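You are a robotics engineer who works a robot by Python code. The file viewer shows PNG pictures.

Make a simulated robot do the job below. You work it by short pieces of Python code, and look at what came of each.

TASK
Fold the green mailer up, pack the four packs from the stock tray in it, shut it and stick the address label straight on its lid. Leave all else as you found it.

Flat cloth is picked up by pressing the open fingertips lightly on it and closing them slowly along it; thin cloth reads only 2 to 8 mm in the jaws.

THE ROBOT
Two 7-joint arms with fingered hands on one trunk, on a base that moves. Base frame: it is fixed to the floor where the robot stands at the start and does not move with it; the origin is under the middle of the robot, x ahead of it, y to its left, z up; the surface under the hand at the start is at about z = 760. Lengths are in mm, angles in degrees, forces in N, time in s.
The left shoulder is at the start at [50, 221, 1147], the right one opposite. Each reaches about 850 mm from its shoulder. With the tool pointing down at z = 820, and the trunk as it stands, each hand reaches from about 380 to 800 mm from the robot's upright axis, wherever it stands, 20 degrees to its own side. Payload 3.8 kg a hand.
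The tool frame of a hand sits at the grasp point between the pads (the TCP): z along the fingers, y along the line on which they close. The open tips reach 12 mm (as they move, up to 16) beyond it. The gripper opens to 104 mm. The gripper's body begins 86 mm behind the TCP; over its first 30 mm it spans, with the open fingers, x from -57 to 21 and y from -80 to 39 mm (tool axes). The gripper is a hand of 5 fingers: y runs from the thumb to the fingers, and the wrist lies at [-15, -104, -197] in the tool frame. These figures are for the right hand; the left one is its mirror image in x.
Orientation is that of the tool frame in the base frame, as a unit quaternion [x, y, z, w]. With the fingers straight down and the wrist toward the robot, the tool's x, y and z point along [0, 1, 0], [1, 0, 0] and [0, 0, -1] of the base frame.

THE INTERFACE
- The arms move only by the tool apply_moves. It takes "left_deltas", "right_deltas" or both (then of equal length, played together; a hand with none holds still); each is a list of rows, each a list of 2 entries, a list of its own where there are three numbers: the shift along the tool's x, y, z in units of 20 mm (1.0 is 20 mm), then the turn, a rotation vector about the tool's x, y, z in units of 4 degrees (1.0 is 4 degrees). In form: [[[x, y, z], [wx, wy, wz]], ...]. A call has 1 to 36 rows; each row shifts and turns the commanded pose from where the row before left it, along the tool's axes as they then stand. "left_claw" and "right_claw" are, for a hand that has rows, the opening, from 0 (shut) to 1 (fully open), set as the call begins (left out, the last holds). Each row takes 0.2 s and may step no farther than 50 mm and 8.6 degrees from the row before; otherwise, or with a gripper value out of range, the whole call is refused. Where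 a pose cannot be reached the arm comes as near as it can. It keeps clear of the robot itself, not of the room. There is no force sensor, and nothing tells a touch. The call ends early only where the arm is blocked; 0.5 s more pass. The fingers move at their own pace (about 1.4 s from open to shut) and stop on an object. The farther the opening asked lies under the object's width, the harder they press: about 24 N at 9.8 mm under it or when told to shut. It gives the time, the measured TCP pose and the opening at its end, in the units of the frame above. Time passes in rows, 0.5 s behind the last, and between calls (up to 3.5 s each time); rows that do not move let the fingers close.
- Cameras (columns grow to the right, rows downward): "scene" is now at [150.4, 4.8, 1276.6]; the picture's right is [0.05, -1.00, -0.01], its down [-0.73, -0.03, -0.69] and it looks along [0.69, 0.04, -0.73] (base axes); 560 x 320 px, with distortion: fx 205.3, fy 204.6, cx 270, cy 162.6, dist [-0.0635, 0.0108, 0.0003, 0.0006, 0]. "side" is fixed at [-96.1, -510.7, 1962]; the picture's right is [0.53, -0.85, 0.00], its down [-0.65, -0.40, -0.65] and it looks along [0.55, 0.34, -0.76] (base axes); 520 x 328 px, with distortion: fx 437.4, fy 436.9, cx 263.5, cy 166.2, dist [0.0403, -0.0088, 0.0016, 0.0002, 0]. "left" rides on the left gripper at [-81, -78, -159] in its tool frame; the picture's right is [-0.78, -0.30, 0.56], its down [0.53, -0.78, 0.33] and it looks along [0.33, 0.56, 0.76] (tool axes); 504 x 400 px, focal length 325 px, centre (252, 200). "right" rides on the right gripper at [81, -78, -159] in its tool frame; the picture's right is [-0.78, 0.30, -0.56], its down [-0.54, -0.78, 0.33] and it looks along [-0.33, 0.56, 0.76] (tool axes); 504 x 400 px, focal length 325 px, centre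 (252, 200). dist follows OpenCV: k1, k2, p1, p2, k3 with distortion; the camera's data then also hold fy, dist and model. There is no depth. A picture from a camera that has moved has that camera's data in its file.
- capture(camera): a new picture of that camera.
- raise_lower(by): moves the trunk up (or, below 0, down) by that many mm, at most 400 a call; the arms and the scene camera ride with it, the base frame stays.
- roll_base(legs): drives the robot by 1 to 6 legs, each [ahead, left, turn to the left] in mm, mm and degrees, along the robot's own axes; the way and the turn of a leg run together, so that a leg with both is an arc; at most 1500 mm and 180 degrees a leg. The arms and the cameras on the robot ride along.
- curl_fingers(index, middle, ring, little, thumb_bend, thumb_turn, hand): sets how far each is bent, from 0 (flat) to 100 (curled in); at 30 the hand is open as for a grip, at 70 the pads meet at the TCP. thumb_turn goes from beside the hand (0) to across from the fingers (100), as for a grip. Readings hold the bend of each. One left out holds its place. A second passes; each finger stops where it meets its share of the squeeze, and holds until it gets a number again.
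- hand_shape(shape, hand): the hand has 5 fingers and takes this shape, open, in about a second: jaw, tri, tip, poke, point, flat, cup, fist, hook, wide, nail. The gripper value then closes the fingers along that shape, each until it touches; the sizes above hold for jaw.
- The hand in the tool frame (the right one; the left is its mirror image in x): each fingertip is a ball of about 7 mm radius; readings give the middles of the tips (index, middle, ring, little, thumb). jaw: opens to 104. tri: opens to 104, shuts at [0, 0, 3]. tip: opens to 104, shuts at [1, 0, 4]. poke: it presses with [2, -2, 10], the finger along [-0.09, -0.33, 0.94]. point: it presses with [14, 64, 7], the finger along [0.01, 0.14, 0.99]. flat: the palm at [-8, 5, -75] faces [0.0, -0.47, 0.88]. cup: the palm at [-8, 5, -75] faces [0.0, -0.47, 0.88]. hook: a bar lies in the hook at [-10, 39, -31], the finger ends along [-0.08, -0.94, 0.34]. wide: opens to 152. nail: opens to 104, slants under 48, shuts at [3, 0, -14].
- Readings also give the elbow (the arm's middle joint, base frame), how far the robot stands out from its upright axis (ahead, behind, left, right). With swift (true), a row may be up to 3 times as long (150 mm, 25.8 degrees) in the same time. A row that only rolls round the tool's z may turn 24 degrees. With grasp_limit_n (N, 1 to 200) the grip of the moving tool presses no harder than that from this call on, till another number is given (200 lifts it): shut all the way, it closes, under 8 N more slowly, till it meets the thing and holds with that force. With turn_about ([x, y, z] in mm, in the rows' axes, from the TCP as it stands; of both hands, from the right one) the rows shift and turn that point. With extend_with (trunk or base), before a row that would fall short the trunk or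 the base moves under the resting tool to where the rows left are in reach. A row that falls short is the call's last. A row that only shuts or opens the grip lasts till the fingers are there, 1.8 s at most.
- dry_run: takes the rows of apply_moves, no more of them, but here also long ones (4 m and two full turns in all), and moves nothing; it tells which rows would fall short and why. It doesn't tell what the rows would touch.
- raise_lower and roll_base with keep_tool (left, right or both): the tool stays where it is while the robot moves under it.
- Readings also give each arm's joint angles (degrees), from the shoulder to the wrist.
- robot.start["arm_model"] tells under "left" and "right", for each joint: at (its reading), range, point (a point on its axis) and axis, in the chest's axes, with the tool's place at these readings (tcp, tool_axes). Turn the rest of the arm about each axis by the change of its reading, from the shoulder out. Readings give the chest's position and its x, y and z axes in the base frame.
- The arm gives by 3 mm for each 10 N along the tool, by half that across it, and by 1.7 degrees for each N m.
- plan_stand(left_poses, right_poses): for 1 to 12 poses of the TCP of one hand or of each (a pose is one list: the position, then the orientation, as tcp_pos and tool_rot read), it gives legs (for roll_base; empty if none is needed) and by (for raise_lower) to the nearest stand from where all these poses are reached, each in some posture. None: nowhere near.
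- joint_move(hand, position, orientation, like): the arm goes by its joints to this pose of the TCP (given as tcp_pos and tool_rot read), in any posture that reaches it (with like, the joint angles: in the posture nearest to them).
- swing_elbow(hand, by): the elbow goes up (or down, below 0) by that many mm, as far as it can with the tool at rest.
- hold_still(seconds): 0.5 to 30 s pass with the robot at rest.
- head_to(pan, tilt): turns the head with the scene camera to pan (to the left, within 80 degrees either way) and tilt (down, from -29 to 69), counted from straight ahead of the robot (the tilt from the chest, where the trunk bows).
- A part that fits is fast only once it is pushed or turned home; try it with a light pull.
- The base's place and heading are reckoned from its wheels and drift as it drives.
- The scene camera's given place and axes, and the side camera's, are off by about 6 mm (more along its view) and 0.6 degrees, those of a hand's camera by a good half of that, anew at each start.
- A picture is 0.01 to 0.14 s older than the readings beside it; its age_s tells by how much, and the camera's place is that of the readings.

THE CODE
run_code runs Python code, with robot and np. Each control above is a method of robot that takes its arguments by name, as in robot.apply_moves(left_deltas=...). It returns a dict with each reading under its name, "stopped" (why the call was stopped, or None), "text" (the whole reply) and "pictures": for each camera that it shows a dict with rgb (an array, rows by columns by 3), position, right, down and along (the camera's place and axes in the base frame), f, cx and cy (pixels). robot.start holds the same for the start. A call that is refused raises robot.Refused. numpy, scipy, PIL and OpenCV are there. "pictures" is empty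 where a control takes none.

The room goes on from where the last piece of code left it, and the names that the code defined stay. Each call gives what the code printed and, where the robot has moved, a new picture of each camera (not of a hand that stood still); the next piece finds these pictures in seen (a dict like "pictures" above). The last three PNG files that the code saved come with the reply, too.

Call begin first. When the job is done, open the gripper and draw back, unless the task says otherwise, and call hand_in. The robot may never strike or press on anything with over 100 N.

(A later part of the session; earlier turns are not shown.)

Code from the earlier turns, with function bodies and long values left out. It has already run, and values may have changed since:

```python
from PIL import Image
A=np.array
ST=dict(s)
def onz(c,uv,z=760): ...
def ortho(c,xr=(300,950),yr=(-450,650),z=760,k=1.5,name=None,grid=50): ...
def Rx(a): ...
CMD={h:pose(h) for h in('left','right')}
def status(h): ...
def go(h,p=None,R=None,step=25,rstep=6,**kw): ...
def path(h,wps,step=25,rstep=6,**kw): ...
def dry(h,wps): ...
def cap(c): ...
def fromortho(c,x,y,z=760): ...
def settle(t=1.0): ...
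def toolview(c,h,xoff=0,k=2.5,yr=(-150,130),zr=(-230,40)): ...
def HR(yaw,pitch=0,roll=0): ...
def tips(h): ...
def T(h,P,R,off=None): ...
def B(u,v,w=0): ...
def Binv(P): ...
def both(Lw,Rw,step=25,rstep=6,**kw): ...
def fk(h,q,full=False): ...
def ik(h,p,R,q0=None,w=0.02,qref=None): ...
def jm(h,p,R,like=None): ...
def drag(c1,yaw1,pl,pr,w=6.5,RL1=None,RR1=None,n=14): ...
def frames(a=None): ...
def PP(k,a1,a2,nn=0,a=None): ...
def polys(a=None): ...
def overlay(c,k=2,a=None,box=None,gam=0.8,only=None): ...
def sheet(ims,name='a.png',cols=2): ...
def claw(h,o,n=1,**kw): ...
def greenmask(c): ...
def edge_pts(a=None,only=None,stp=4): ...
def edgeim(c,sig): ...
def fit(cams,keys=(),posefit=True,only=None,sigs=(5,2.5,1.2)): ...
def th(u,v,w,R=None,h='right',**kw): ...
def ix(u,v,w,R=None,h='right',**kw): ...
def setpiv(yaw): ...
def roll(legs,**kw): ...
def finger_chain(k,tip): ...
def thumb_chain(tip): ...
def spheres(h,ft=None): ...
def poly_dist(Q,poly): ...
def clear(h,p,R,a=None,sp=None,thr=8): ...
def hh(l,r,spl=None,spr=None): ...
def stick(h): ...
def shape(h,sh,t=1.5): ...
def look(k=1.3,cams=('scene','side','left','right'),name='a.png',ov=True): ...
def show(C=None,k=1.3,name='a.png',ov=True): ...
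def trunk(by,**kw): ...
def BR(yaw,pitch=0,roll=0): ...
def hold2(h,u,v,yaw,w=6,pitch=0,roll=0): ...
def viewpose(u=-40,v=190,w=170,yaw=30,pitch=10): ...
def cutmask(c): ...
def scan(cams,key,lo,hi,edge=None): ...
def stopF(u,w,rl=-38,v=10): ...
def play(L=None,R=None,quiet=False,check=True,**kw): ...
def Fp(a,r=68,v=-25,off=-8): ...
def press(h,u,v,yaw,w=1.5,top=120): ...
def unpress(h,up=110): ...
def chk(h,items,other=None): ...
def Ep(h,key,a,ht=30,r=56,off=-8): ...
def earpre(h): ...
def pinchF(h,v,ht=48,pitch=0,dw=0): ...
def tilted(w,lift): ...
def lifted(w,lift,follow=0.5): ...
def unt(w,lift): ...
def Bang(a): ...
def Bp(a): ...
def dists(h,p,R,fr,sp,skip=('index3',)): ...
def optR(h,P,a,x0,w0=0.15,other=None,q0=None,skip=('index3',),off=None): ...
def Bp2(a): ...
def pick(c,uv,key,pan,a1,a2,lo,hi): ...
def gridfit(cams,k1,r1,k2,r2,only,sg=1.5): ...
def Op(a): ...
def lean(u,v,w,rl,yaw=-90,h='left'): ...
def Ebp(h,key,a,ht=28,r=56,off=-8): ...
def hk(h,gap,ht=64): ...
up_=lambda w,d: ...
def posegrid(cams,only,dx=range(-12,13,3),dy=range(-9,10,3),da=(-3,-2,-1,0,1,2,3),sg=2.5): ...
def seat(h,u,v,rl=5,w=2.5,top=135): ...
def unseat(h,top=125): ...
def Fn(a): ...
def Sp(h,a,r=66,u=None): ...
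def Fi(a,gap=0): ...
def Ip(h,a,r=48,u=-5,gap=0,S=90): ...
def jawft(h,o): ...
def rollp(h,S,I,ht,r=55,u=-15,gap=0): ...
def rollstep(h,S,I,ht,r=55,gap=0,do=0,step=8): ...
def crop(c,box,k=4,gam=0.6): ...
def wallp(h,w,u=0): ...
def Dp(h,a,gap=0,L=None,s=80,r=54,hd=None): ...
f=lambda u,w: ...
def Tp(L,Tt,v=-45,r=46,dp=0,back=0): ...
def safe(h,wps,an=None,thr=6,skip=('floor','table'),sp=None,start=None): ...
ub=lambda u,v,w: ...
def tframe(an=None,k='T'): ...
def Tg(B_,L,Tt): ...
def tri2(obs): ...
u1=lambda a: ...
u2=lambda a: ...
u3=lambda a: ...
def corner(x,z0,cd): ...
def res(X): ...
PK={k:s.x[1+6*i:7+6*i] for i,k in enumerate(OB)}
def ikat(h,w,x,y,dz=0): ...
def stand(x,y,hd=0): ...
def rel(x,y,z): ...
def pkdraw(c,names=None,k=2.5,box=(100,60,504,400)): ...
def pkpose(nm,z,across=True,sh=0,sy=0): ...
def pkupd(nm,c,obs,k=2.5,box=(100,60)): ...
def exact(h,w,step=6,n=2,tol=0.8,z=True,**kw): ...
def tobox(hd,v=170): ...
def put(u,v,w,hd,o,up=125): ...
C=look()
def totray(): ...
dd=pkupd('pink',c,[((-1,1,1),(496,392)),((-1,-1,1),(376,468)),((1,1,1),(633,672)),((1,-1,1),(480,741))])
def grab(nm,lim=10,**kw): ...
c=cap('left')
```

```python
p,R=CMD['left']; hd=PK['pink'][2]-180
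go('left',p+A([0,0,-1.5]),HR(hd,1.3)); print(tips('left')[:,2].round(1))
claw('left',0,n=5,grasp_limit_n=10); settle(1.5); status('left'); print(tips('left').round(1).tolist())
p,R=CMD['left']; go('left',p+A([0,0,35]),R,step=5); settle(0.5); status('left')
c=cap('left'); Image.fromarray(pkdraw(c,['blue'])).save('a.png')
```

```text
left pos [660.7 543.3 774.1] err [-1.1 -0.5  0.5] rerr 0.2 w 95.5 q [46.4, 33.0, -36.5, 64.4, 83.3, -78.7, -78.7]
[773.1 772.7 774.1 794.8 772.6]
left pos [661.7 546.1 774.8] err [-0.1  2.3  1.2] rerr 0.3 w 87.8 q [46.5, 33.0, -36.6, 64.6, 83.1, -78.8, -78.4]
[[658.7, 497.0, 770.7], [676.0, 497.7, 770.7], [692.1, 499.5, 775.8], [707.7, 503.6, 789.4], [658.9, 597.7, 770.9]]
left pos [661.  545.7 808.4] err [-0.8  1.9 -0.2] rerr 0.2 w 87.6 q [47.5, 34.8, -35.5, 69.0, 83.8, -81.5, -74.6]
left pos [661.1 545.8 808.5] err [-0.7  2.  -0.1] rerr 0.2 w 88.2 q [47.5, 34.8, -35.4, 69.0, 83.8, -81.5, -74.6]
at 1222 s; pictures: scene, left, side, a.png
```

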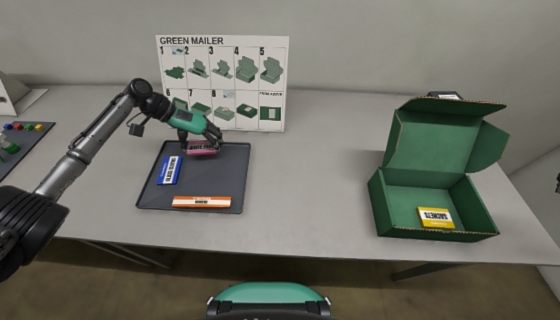

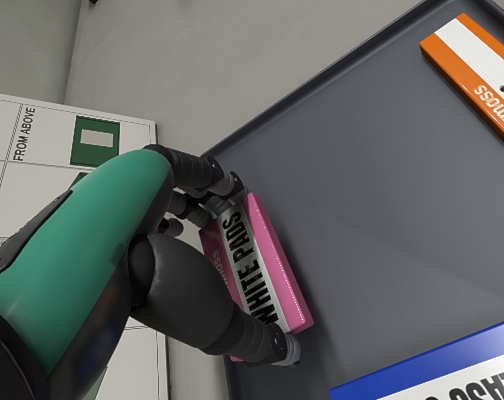

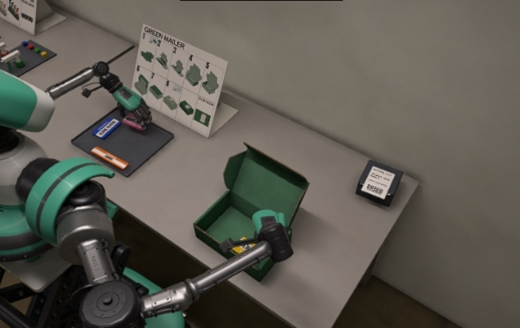

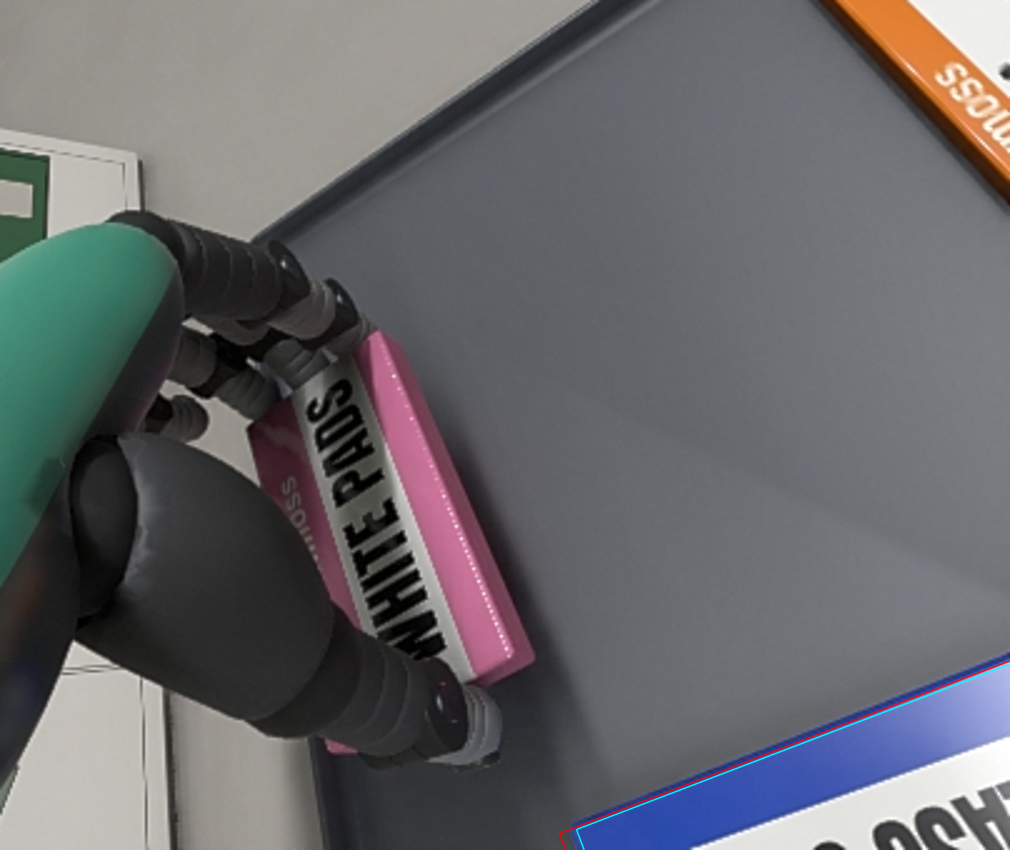

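```python
C=tobox(-70,v=200)
wl=[(B(-20,40,135),BR(-90,1.3)),(B(5,-36,125),BR(-90,1.3)),(B(27,-36,100),BR(-90,1.3))]
r_=safe('left',wl+[(B(27,-36,13),BR(-90,1.3))])
if not [v for v in r_.values() if v[1]<1.5]:
    path('left',wl); go('left',B(27,-36,36),BR(-90,1.3),step=12); C=look()
```

```text
None [55.8, 7.9, 0.3] [455.0, 369.0, 565.0, 689.0]
left pos [441.3 216.6 906.7] err [0. 0. 0.] rerr 0.0 w 45.3 q [17.3, 66.8, -16.9, 124.1, 88.8, -67.6, -34.7]
fit [480.3 -72.3 760. ] -4.96 {'L': -32.1, 'T': 61.1}
left path clearance {'B': ('little3', 5.2, 0.98)} hands 364
left pos [ 503.1 -111.3  858.9] err [-1.  -0.8 -1.1] rerr 0.4 w 0.0 q [53.4, 7.2, -55.0, 82.1, 66.8, -75.5, -41.0]
left pos [ 502.9 -110.   795.1] err [-1.2  0.5 -0.9] rerr 0.4 w 0.0 q [49.2, 6.3, -56.8, 75.5, 65.3, -69.3, -47.4]
at 1234 s; pictures: scene, right, left, side, a.png
```

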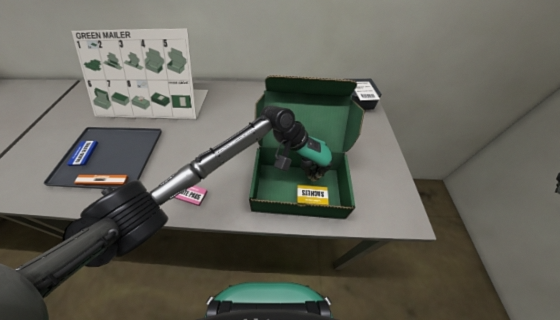

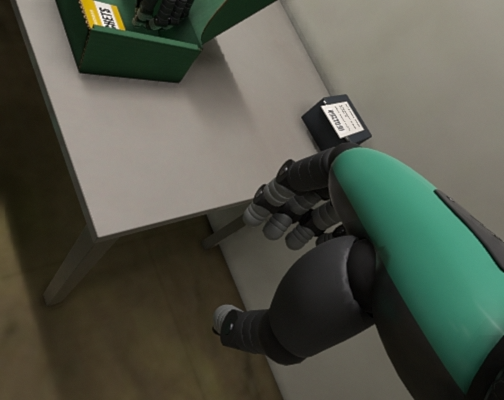

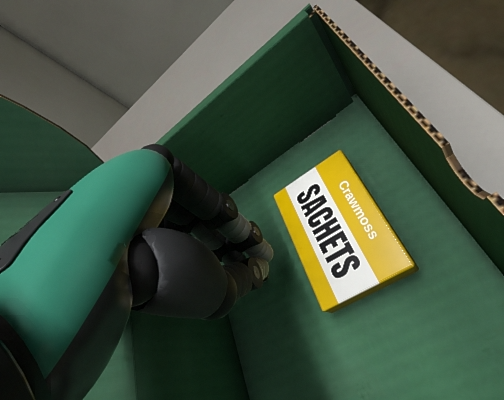

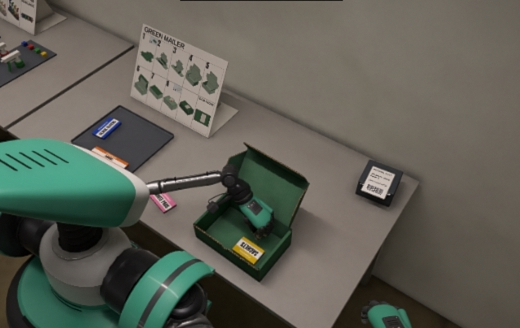

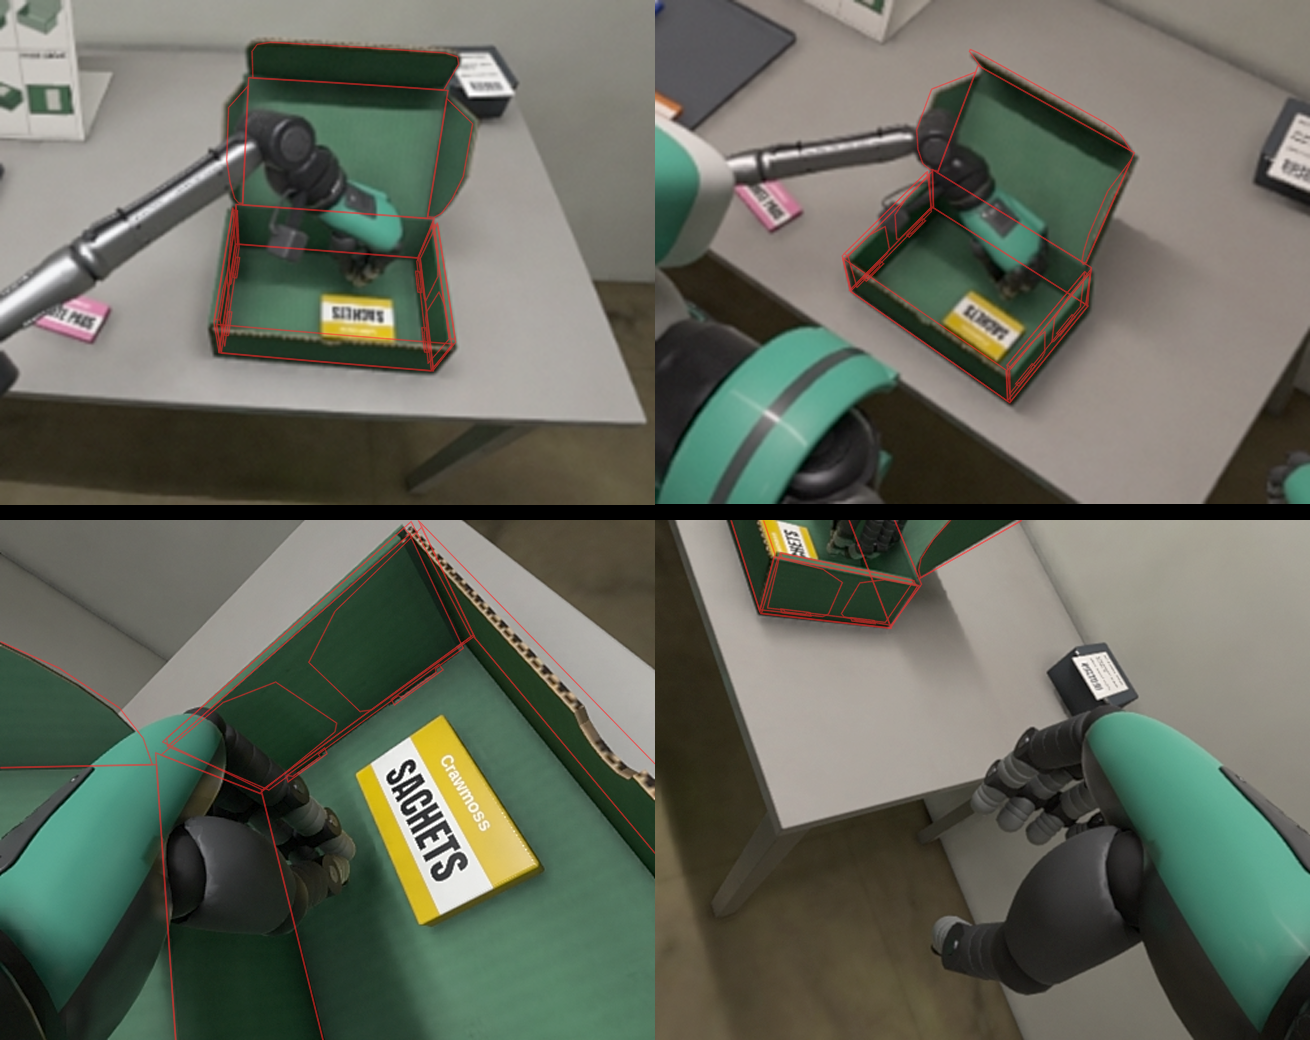

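```python
path('left',[(B(20,-36,125),BR(-90,0)),(B(-20,60,140),BR(-70,0)),(A([470,250,890.]),HR(-30,0))],left_claw=70/104)
settle(1); c=cap('left'); c2=cap('scene')
ortho(c,(340,540),(110,330),770,4,'a.png',grid=20)
```

```text
left pos [468.6 248.2 888.4] err [-1.4 -1.8 -1.6] rerr 0.5 w 70.5 q [4.5, 72.3, -10.7, 130.3, 60.7, -55.7, 13.2]
at 1240 s; pictures: scene, left, side, a.png
```

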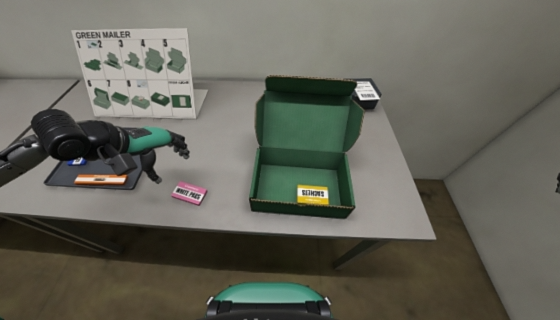

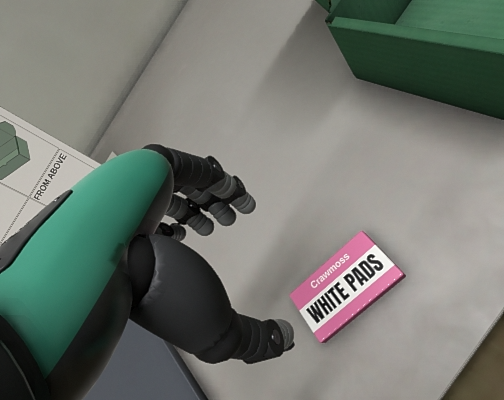

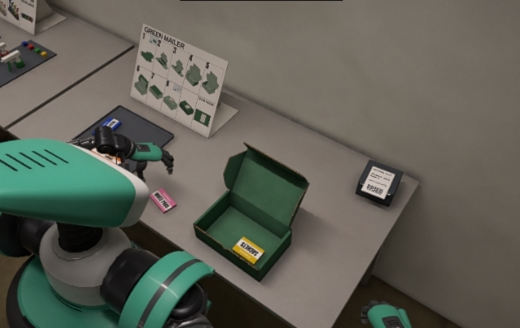

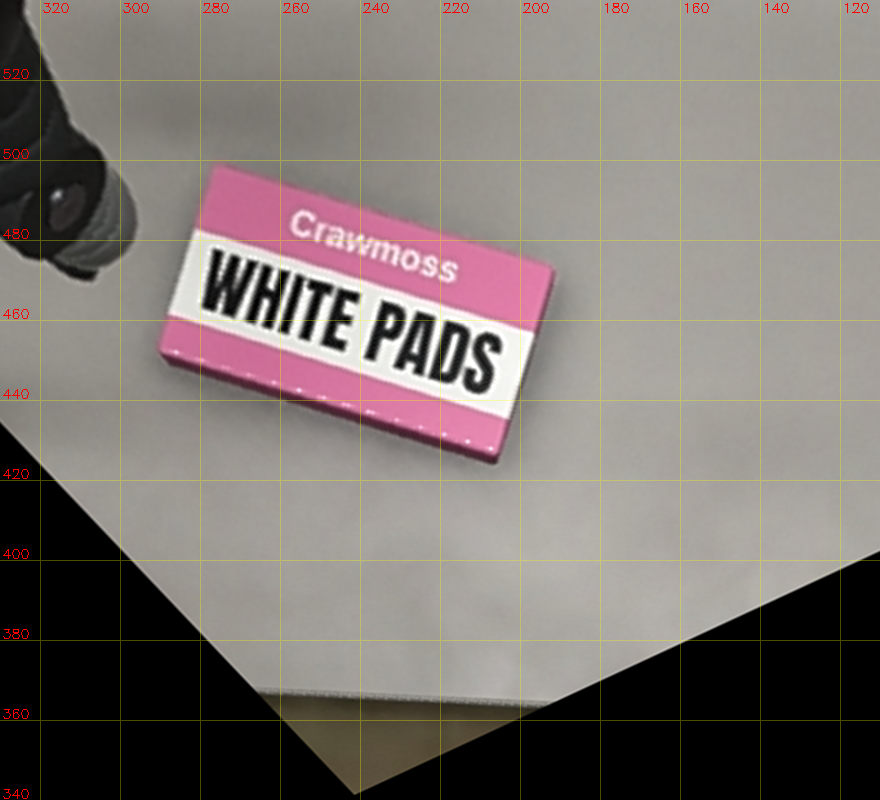

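```python
shape('left','tri'); claw('left',66/104,n=3); settle(1); print(ST['left_fingertips'],ST['left_width'])
PK['pink'][:3]=[462.8,240.6,73]
def grab(nm,z0,lim=12,pitch=0,**kw):
    def P_(z):
        p,R=pkpose(nm,z,sh=-3,**kw); return p,R*Rx(0) if pitch==0 else HR((PK[nm][2]-90+135)%180-135,pitch)
    exact('left',P_(z0+27),step=12); o_=CMD['left'][0]-P_(z0+27)[0]; o_[2]=0
    go('left',P_(z0+9.5)[0]+o_,step=4); t=tips('left'); print((t[[0,1,4]]-[0,0,z0]).round(1).tolist())
    if t[[0,1,4],2].max()>z0+10.5: print('a fingertip stands high'); return False
    claw('left',0,n=5,grasp_limit_n=lim); settle(1.5); status('left'); print((tips('left')[[0,1,4]]-[0,0,z0]).round(1).tolist())
    p,R=CMD['left']; go('left',p+A([0,0,15]),R,step=4); c1=cap('left'); settle(4); status('left'); c2=cap('left')
    sheet([crop(c,(150,130,420,400),2.4,0.9) for c in (c1,c2)],'a.png'); return True
grab('pink',760)
```

```text
left tri [[-8.1, 58.7, 3.4], [9.1, 59.0, 3.6], [24.8, -6.9, -54.4], [35.4, -7.9, -60.8], [0.7, -59.9, 2.1]]
[[-9.7, 40.0, 3.9], [8.8, 39.6, 4.4], [24.8, -6.9, -54.4], [35.9, -8.6, -61.6], [-0.3, -40.8, 2.6]] 64.4
left at [463.2 239.1 786.9] off [ 0.7 -0.5 -0.1] cmd-off [ 1.2 -0.3  0.8]
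left pos [464.  238.9 771.2] err [ 0.3 -0.5  1.7] rerr 0.5 w 64.2 q [-1.2, 56.5, -21.6, 123.3, 29.9, -52.7, 27.3]
[[497.8, 219.3, 6.9], [503.7, 236.1, 7.8], [425.0, 250.7, 8.4]]
left pos [463.  238.2 772.2] err [-0.7 -1.2  2.7] rerr 0.1 w 42.6 q [-1.0, 56.6, -21.6, 123.2, 30.5, -52.8, 27.1]
[[484.1, 222.0, 7.8], [488.9, 238.4, 8.9], [431.0, 248.2, 9.1]]
left pos [462.4 238.3 783.5] err [-1.3 -1.1 -1. ] rerr 0.2 w 42.4 q [-1.0, 57.9, -20.4, 124.9, 31.9, -54.2, 27.6]
left pos [463.3 238.4 783.9] err [-0.4 -1.  -0.6] rerr 0.2 w 42.2 q [-1.0, 58.0, -20.4, 124.9, 32.0, -54.2, 27.6]
at 1257 s; pictures: scene, left, side, a.png
```

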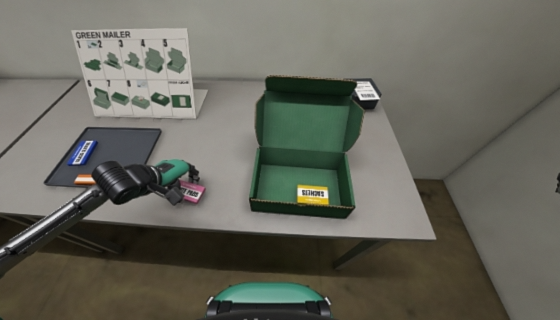

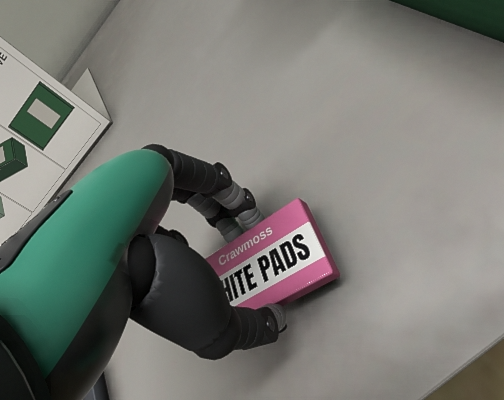

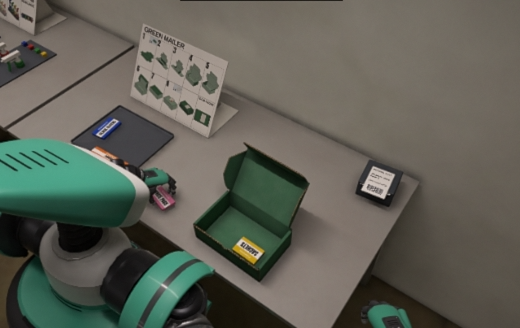

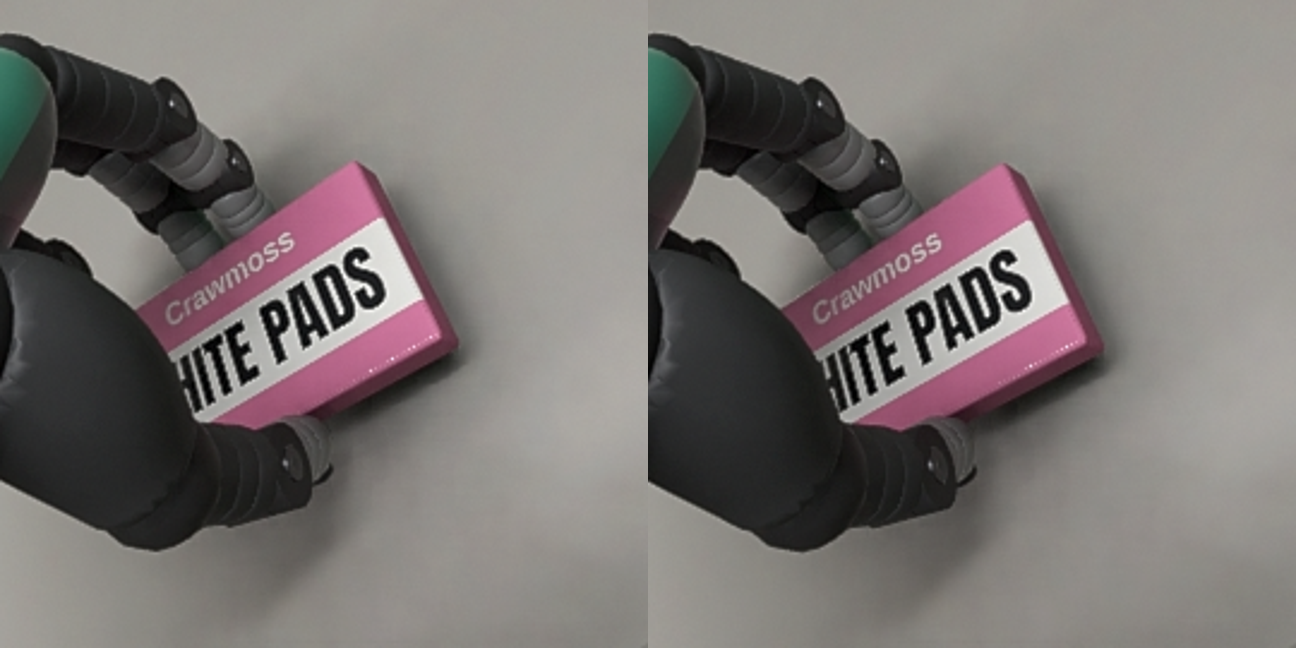

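```python
p,R=CMD['left']
wl=[(A([p[0],p[1]-20,865]),BR(-5)),(B(-18,52,108),BR(0)),(B(-18,52,35),BR(0))]
r_=safe('left',wl+[(B(-18,52,13),BR(0))])
assert not [v for v in r_.values() if v[1]<1.5]
path('left',wl,step=20); c=cap('left'); Image.fromarray(crop(c,(100,60,504,400),2.5,0.9)).save('a.png')
if ST['left_width']>38: put(-18,52,12.5,0,62)
C=look(name='b.png')
```

```text
left path clearance {} hands 367
left pos [465.9 -20.7 793.5] err [-1.  -1.7 -1.5] rerr 0.5 w 41.0 q [26.1, 15.1, -57.6, 111.4, -5.1, -86.7, 54.1]
left pos [466.8 -20.4 775.3] err [-0.1 -1.4  2.8] rerr 0.5 w 41.5 q [25.0, 15.3, -57.9, 109.1, -6.0, -83.7, 54.9]
49.6 [[14.0, 43.0, 10.0], [13.0, 60.0, 10.0], [-49.0, 51.0, 11.0]]
at 1270 s; pictures: scene, left, side, a.png, b.png
```

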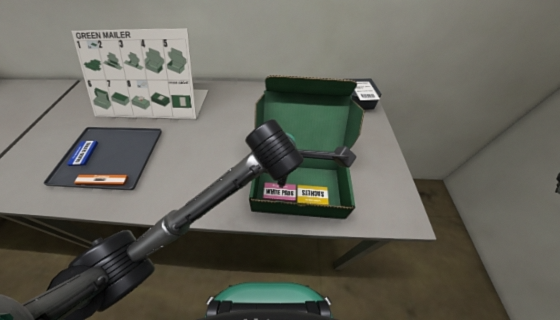

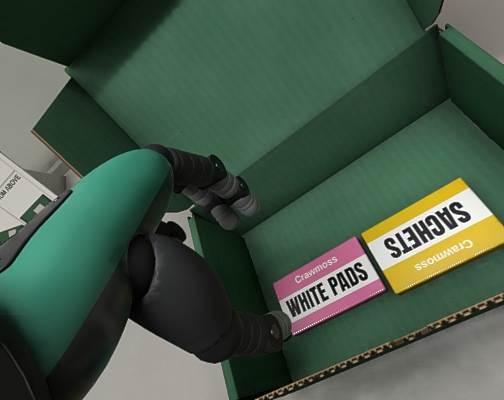

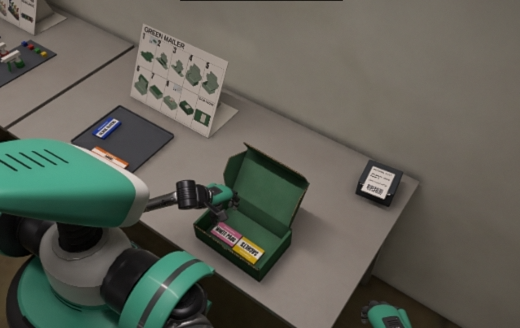

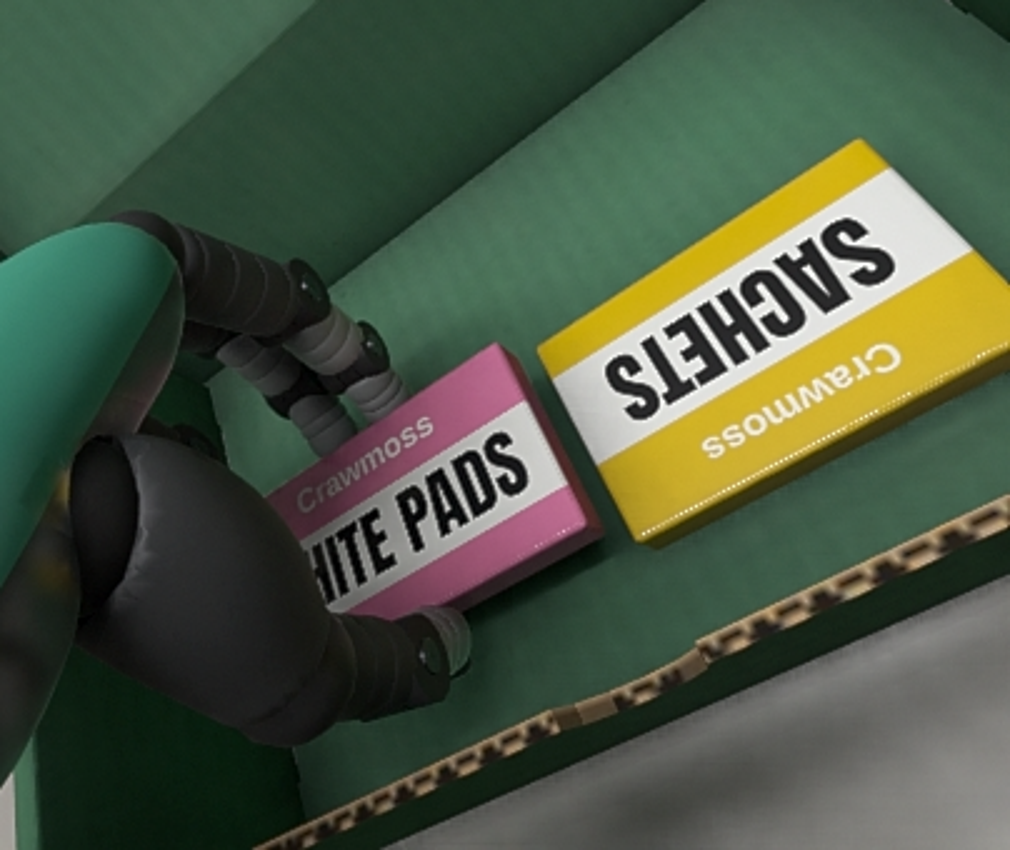

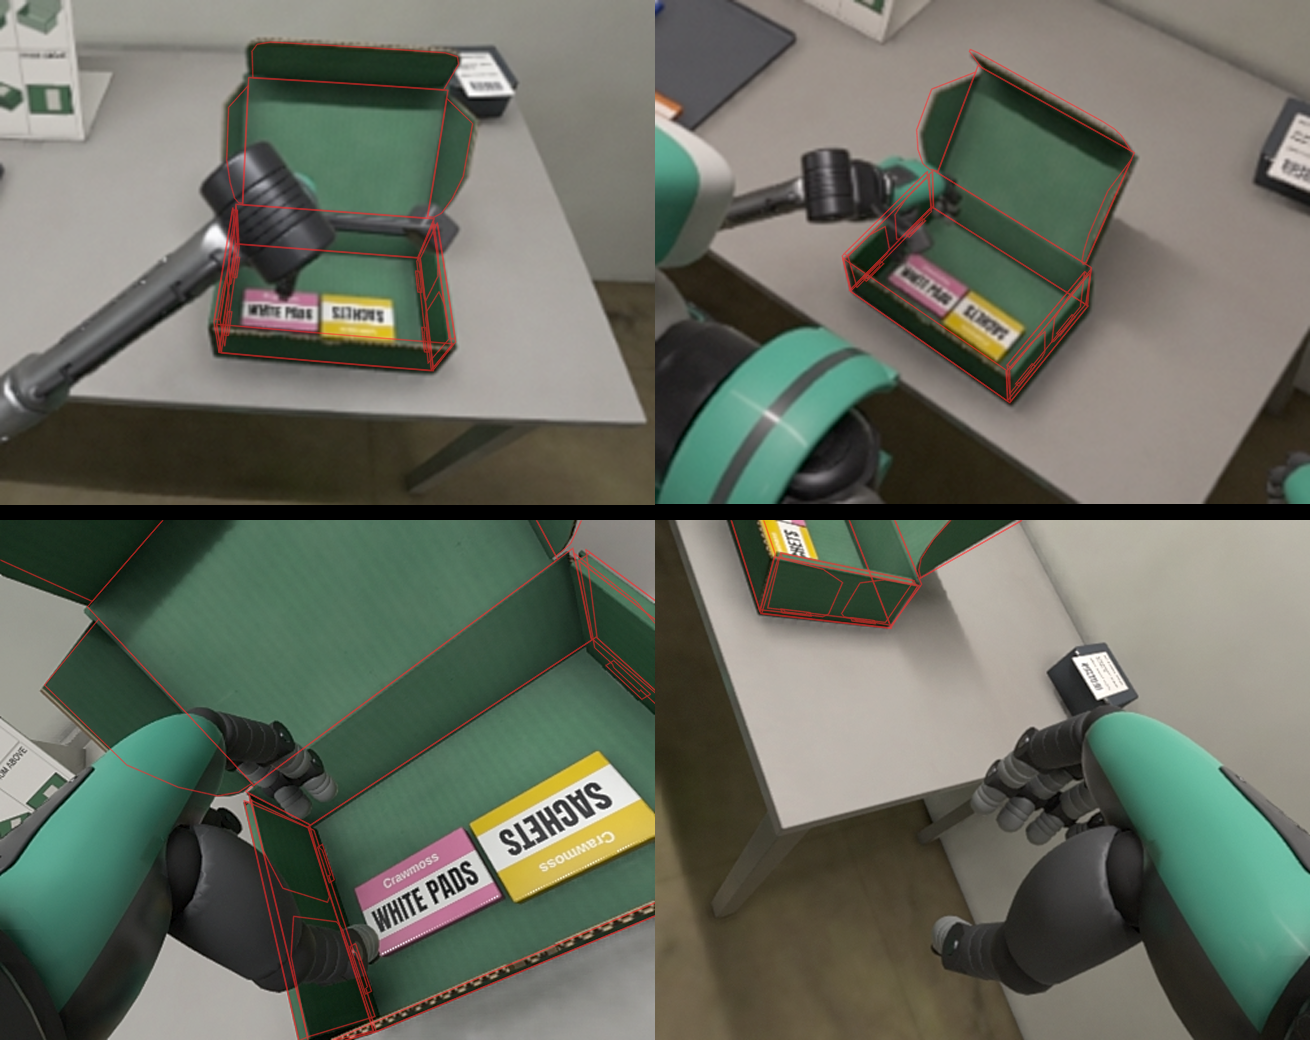

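```python
totray()
go('left',*pkpose('blue',835,sh=-3),left_claw=68/104); settle(1); c=cap('left')
Image.fromarray(pkdraw(c,['blue','orange'])).save('a.png')
```

```text
left path clearance {} hands 370
None [120.0, 336.2, 0.3] [469.0, 351.0, 537.0, 690.0]
left pos [611.6 642.1 835.2] err [0.8 1.4 0.2] rerr 0.1 w 66.1 q [38.3, 45.7, -23.2, 77.2, 87.0, -89.8, -78.7]
at 1279 s; pictures: scene, right, left, side, a.png
```

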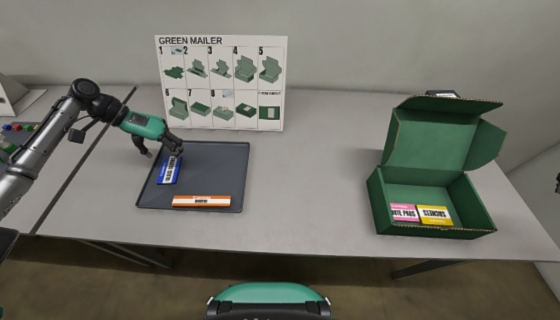

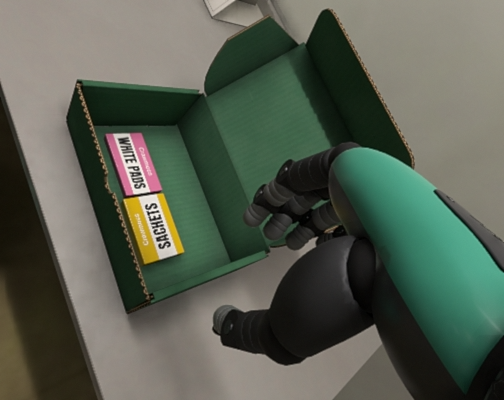

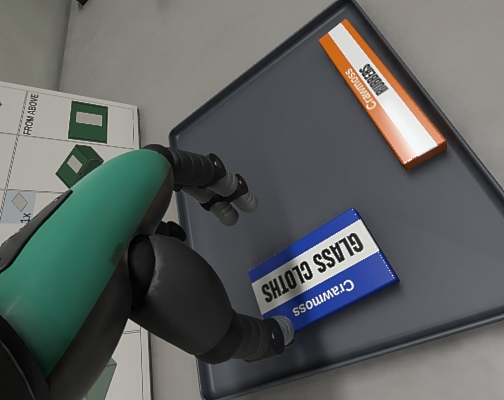

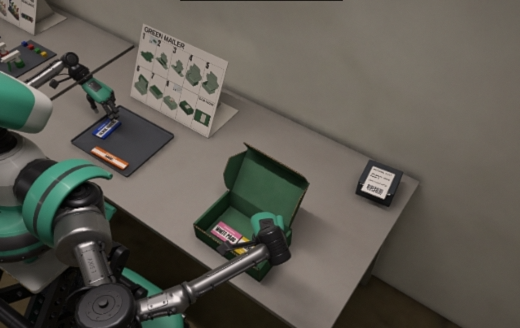

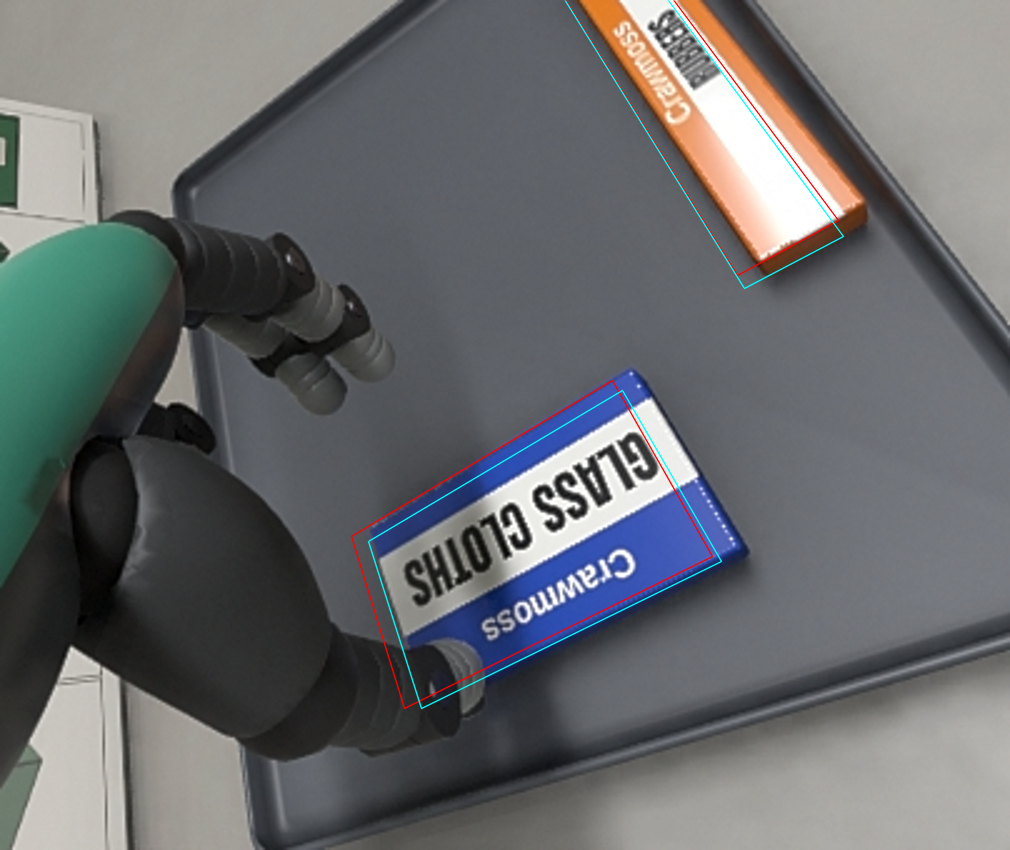

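```python
dd=pkupd('blue',c,[((1,-1,1),(369,529)),((-1,-1,1),(635,368)),((-1,1,1),(740,548))]); PK['blue'][:2]+=dd
d2=pkupd('orange',c,[((1,-1,1),(761,258)),((1,1,1),(864,203))]); PK['orange'][:2]+=d2
print('rim',onz(c,(A([590,748])+0.5)/2.5-0.5+[100,60],773).round(1),PK['blue'].round(1))
grab('blue',764.3,lim=5,pitch=1.2,sy=1)
```

```text
blue [[-7.4, 1.0, 0.0], [-7.5, 0.4, 0.0], [-7.1, 1.0, 0.0]]
orange [[-7.5, -0.7, 0.0], [-7.2, -0.5, 0.0]]
rim [609.5 697.1 773. ] [604.5 641.5   3.2  98.9  55.8   9.7]
left at [602.6 638.8 792.2] off [-1.  -1.6  0.9] cmd-off [-1.1 -1.7 -0.4]
left pos [603.7 639.  775.1] err [1.2 0.3 1.3] rerr 0.1 w 65.6 q [34.1, 43.3, -23.8, 72.4, 85.9, -84.9, -85.0]
[[597.6, 597.3, 7.3], [615.3, 598.3, 7.8], [600.6, 680.9, 6.1]]
left pos [604.1 639.3 775.7] err [1.6 0.6 1.9] rerr 0.3 w 52.3 q [34.1, 43.3, -23.7, 72.4, 85.9, -84.9, -85.0]
[[597.4, 608.0, 7.8], [614.2, 608.3, 8.0], [601.6, 677.7, 8.2]]
left pos [603.6 640.2 789.3] err [1.1 1.5 0.5] rerr 0.2 w 52.4 q [34.2, 44.1, -23.1, 74.1, 86.6, -86.0, -83.6]
left pos [603.7 640.3 789.2] err [1.2 1.6 0.4] rerr 0.2 w 53.2 q [34.2, 44.1, -23.1, 74.1, 86.6, -86.0, -83.6]
at 1292 s; pictures: scene, left, side, a.png
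```

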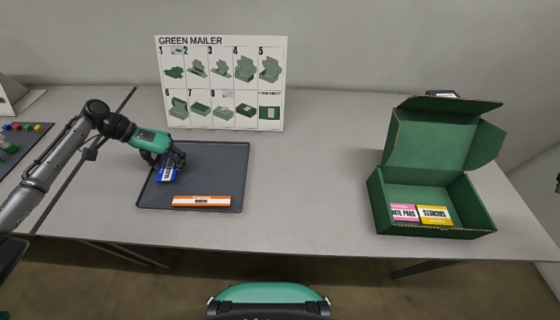

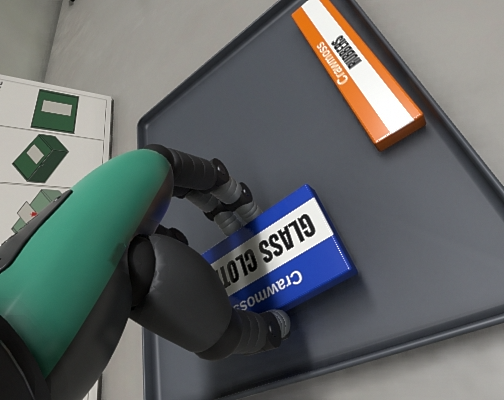

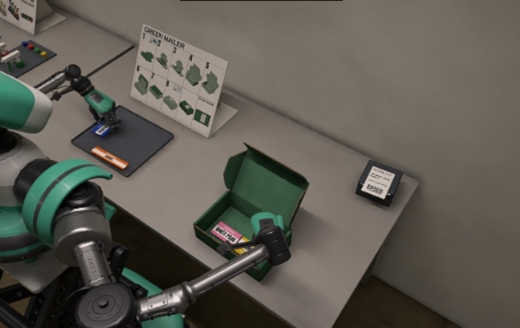

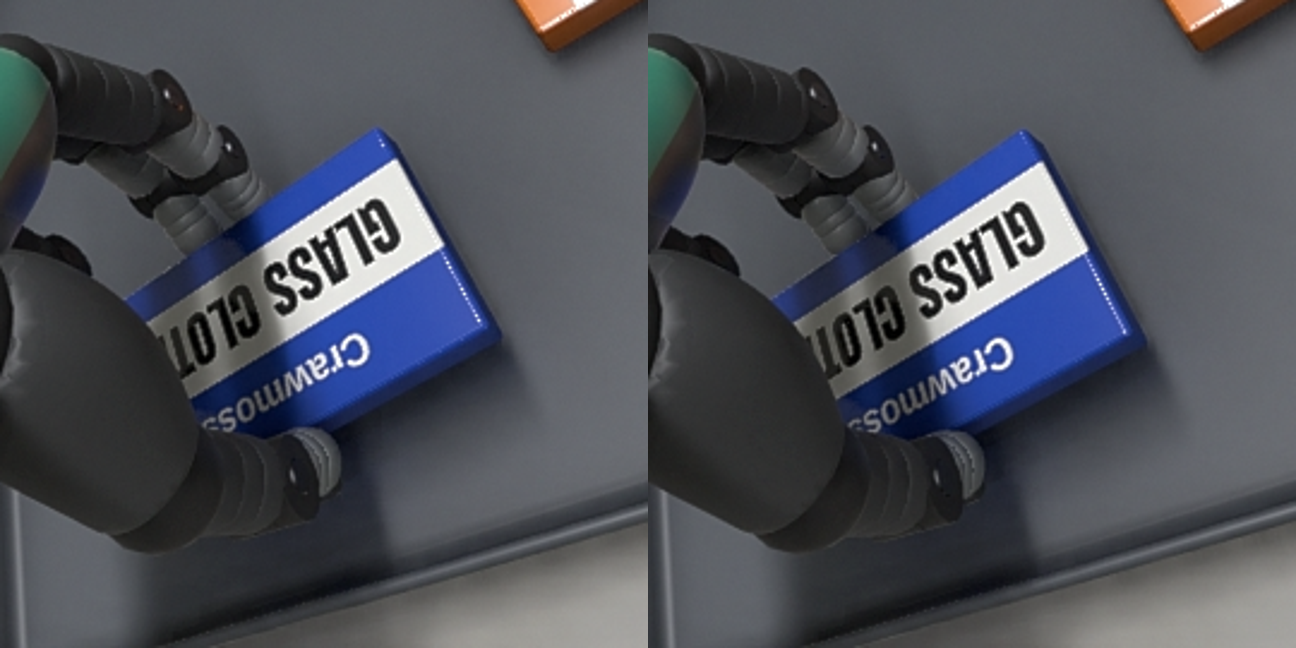

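```python
path('left',[(A([600,560,794.]),HR(-70,1.2)),(A([560,400,794.]),HR(-35,1.2)),(A([490,290,788.]),HR(-10,1.2))],step=20)
c1=cap('left'); print(ST['left_width'])
go('left',A([490,290,772.]),HR(-10,1.2),step=4); claw('left',68/104,n=3); settle(1)
go('left',A([490,290,830.]),HR(-10,0),step=10); c2=cap('left')
sheet([crop(c,(150,130,420,400),2.4,0.9) for c in (c1,c2)],'a.png')
```

```text
left pos [491.9 291.7 788.8] err [1.9 1.7 0.8] rerr 0.4 w 53.0 q [13.7, 11.1, -53.7, 115.9, -14.4, -83.9, 44.6]
53.0
left pos [490.5 291.1 773.3] err [0.5 1.1 1.3] rerr 0.2 w 53.0 q [12.8, 11.5, -53.9, 114.1, -14.8, -81.4, 45.4]
left pos [493.5 292.1 830.7] err [3.5 2.1 0.7] rerr 0.4 w 69.1 q [19.5, 10.9, -54.4, 120.1, -9.0, -92.6, 44.8]
at 1302 s; pictures: scene, left, side, a.png
```

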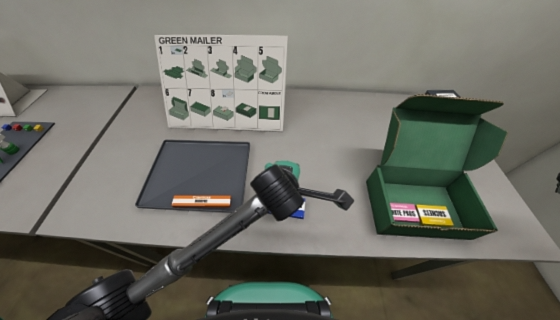

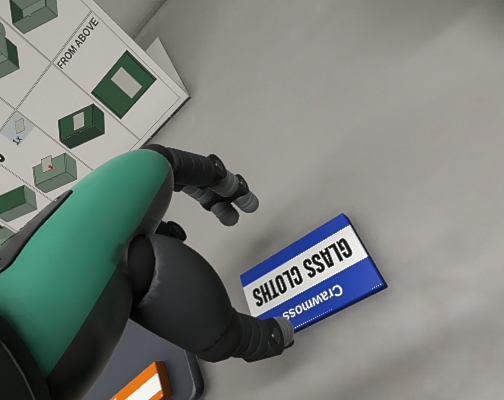

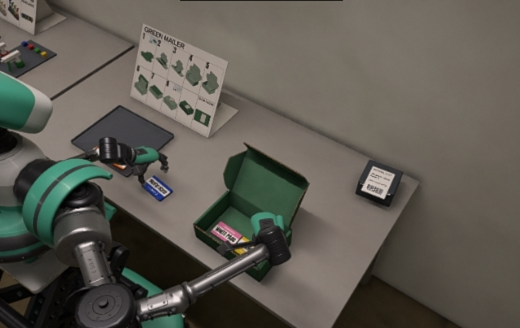

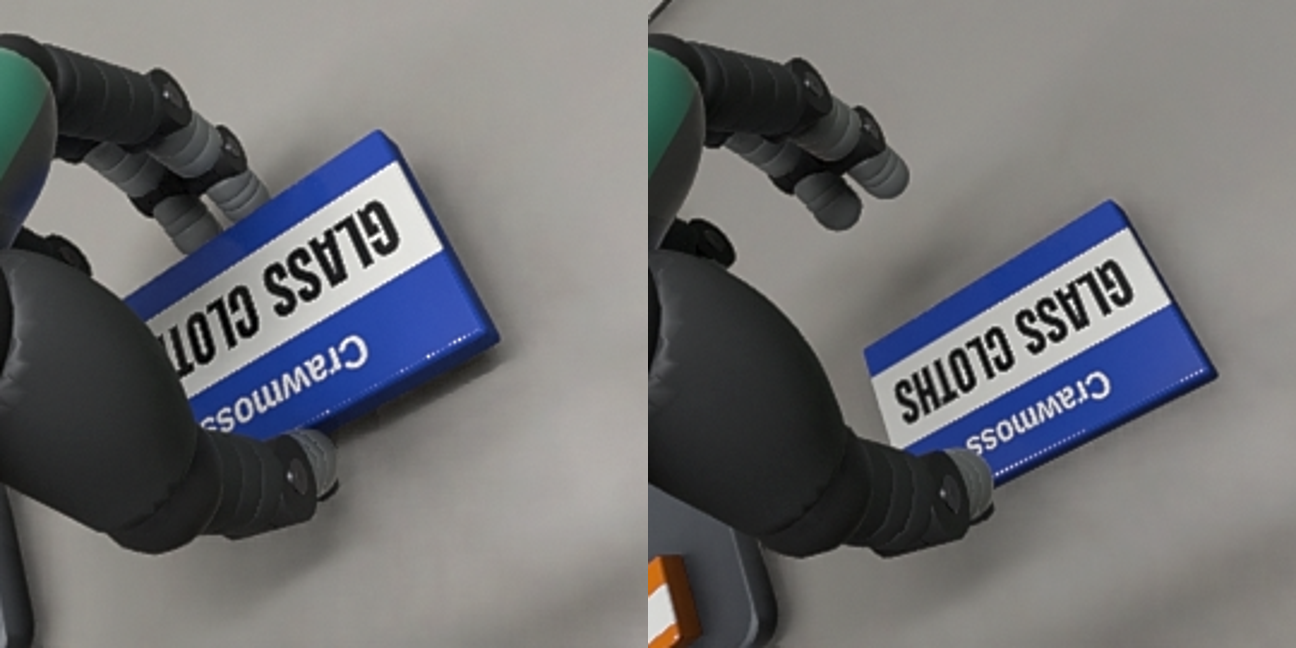

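```python
PK['blue'][:3]=[490.5,292,80]
go('left',A([520,560,850.]),HR(0,-5),left_claw=42/104); settle(1); c=cap('left')
ortho(c,(440,560),(400,640),773.5,5,'a.png',grid=10)
```

```text
left pos [520.4 560.8 851.5] err [0.4 0.8 1.5] rerr 0.4 w 41.1 q [2.1, 42.3, -11.0, 133.3, 25.3, -84.7, 34.5]
at 1306 s; pictures: scene, left, side, a.png
```

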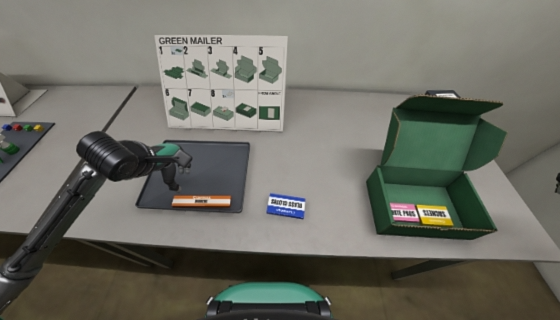

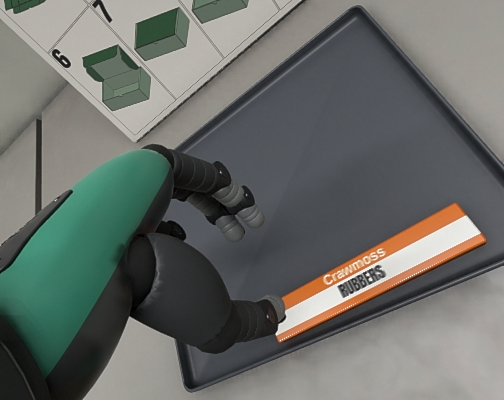

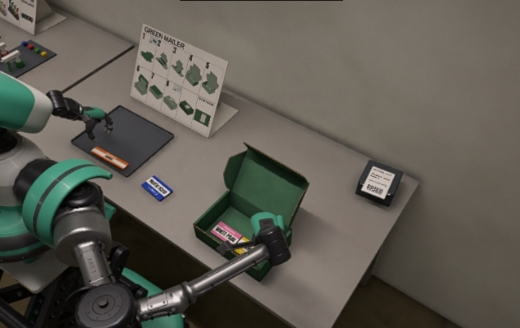

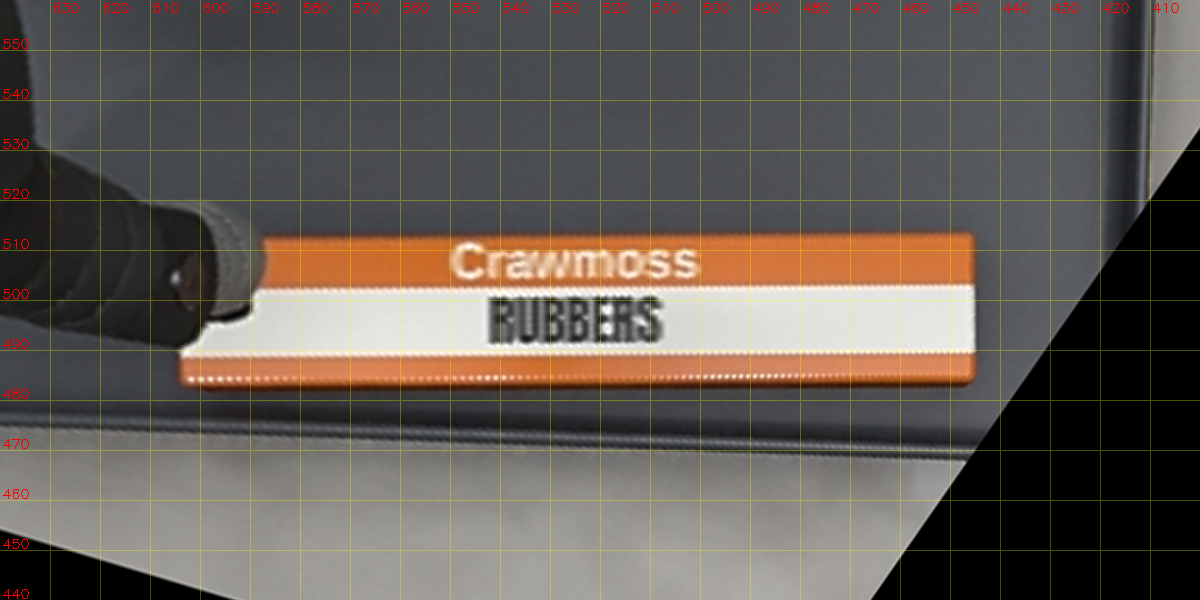

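```python
claw('left',70/104,n=3); settle(1); th=A(ST['left_fingertips'][4]); print(th)
Th=lambda x,y,z: T('left',[x,y,z],HR(0,4),th)
exact('left',Th(480.5,432,795),step=15); o_=CMD['left'][0]-Th(480.5,432,795)[0]; o_[2]=0
f_=lambda x,y,z:(Th(x,y,z)[0]+o_,HR(0,4))
go('left',*f_(480.5,433,772.5),step=4); print(tips('left')[4].round(1))
path('left',[f_(480.5,439,772.5),f_(508,452,772.5)],step=3); print(tips('left')[4].round(1))
path('left',[f_(504,447,774),f_(504,447,800),(A([520,560,850.]),HR(0,-5))],step=15,quiet=True); claw('left',42/104,n=3); settle(0.5); c=cap('left')
ortho(c,(440,560),(400,640),773.5,5,'a.png',grid=10)
```

```text
[  0.2 -42.9   2.6]
left at [522.7 432.4 800.3] off [-0.4  0.6 -0.3] cmd-off [-1.2 -0.8 -0.3]
left pos [522.9 433.3 778. ] err [ 1.   1.3 -0.1] rerr 0.5 w 71.6 q [4.7, 27.8, -37.2, 124.6, -7.6, -75.8, 46.6]
[480.3 433.4 772.6]
left pos [549.1 452.3 777.9] err [-0.3  1.3 -0.2] rerr 0.5 w 69.8 q [7.5, 28.6, -34.1, 121.2, -2.8, -73.7, 44.2]
[506.5 452.4 772.5]
at 1321 s; pictures: scene, side, a.png
```

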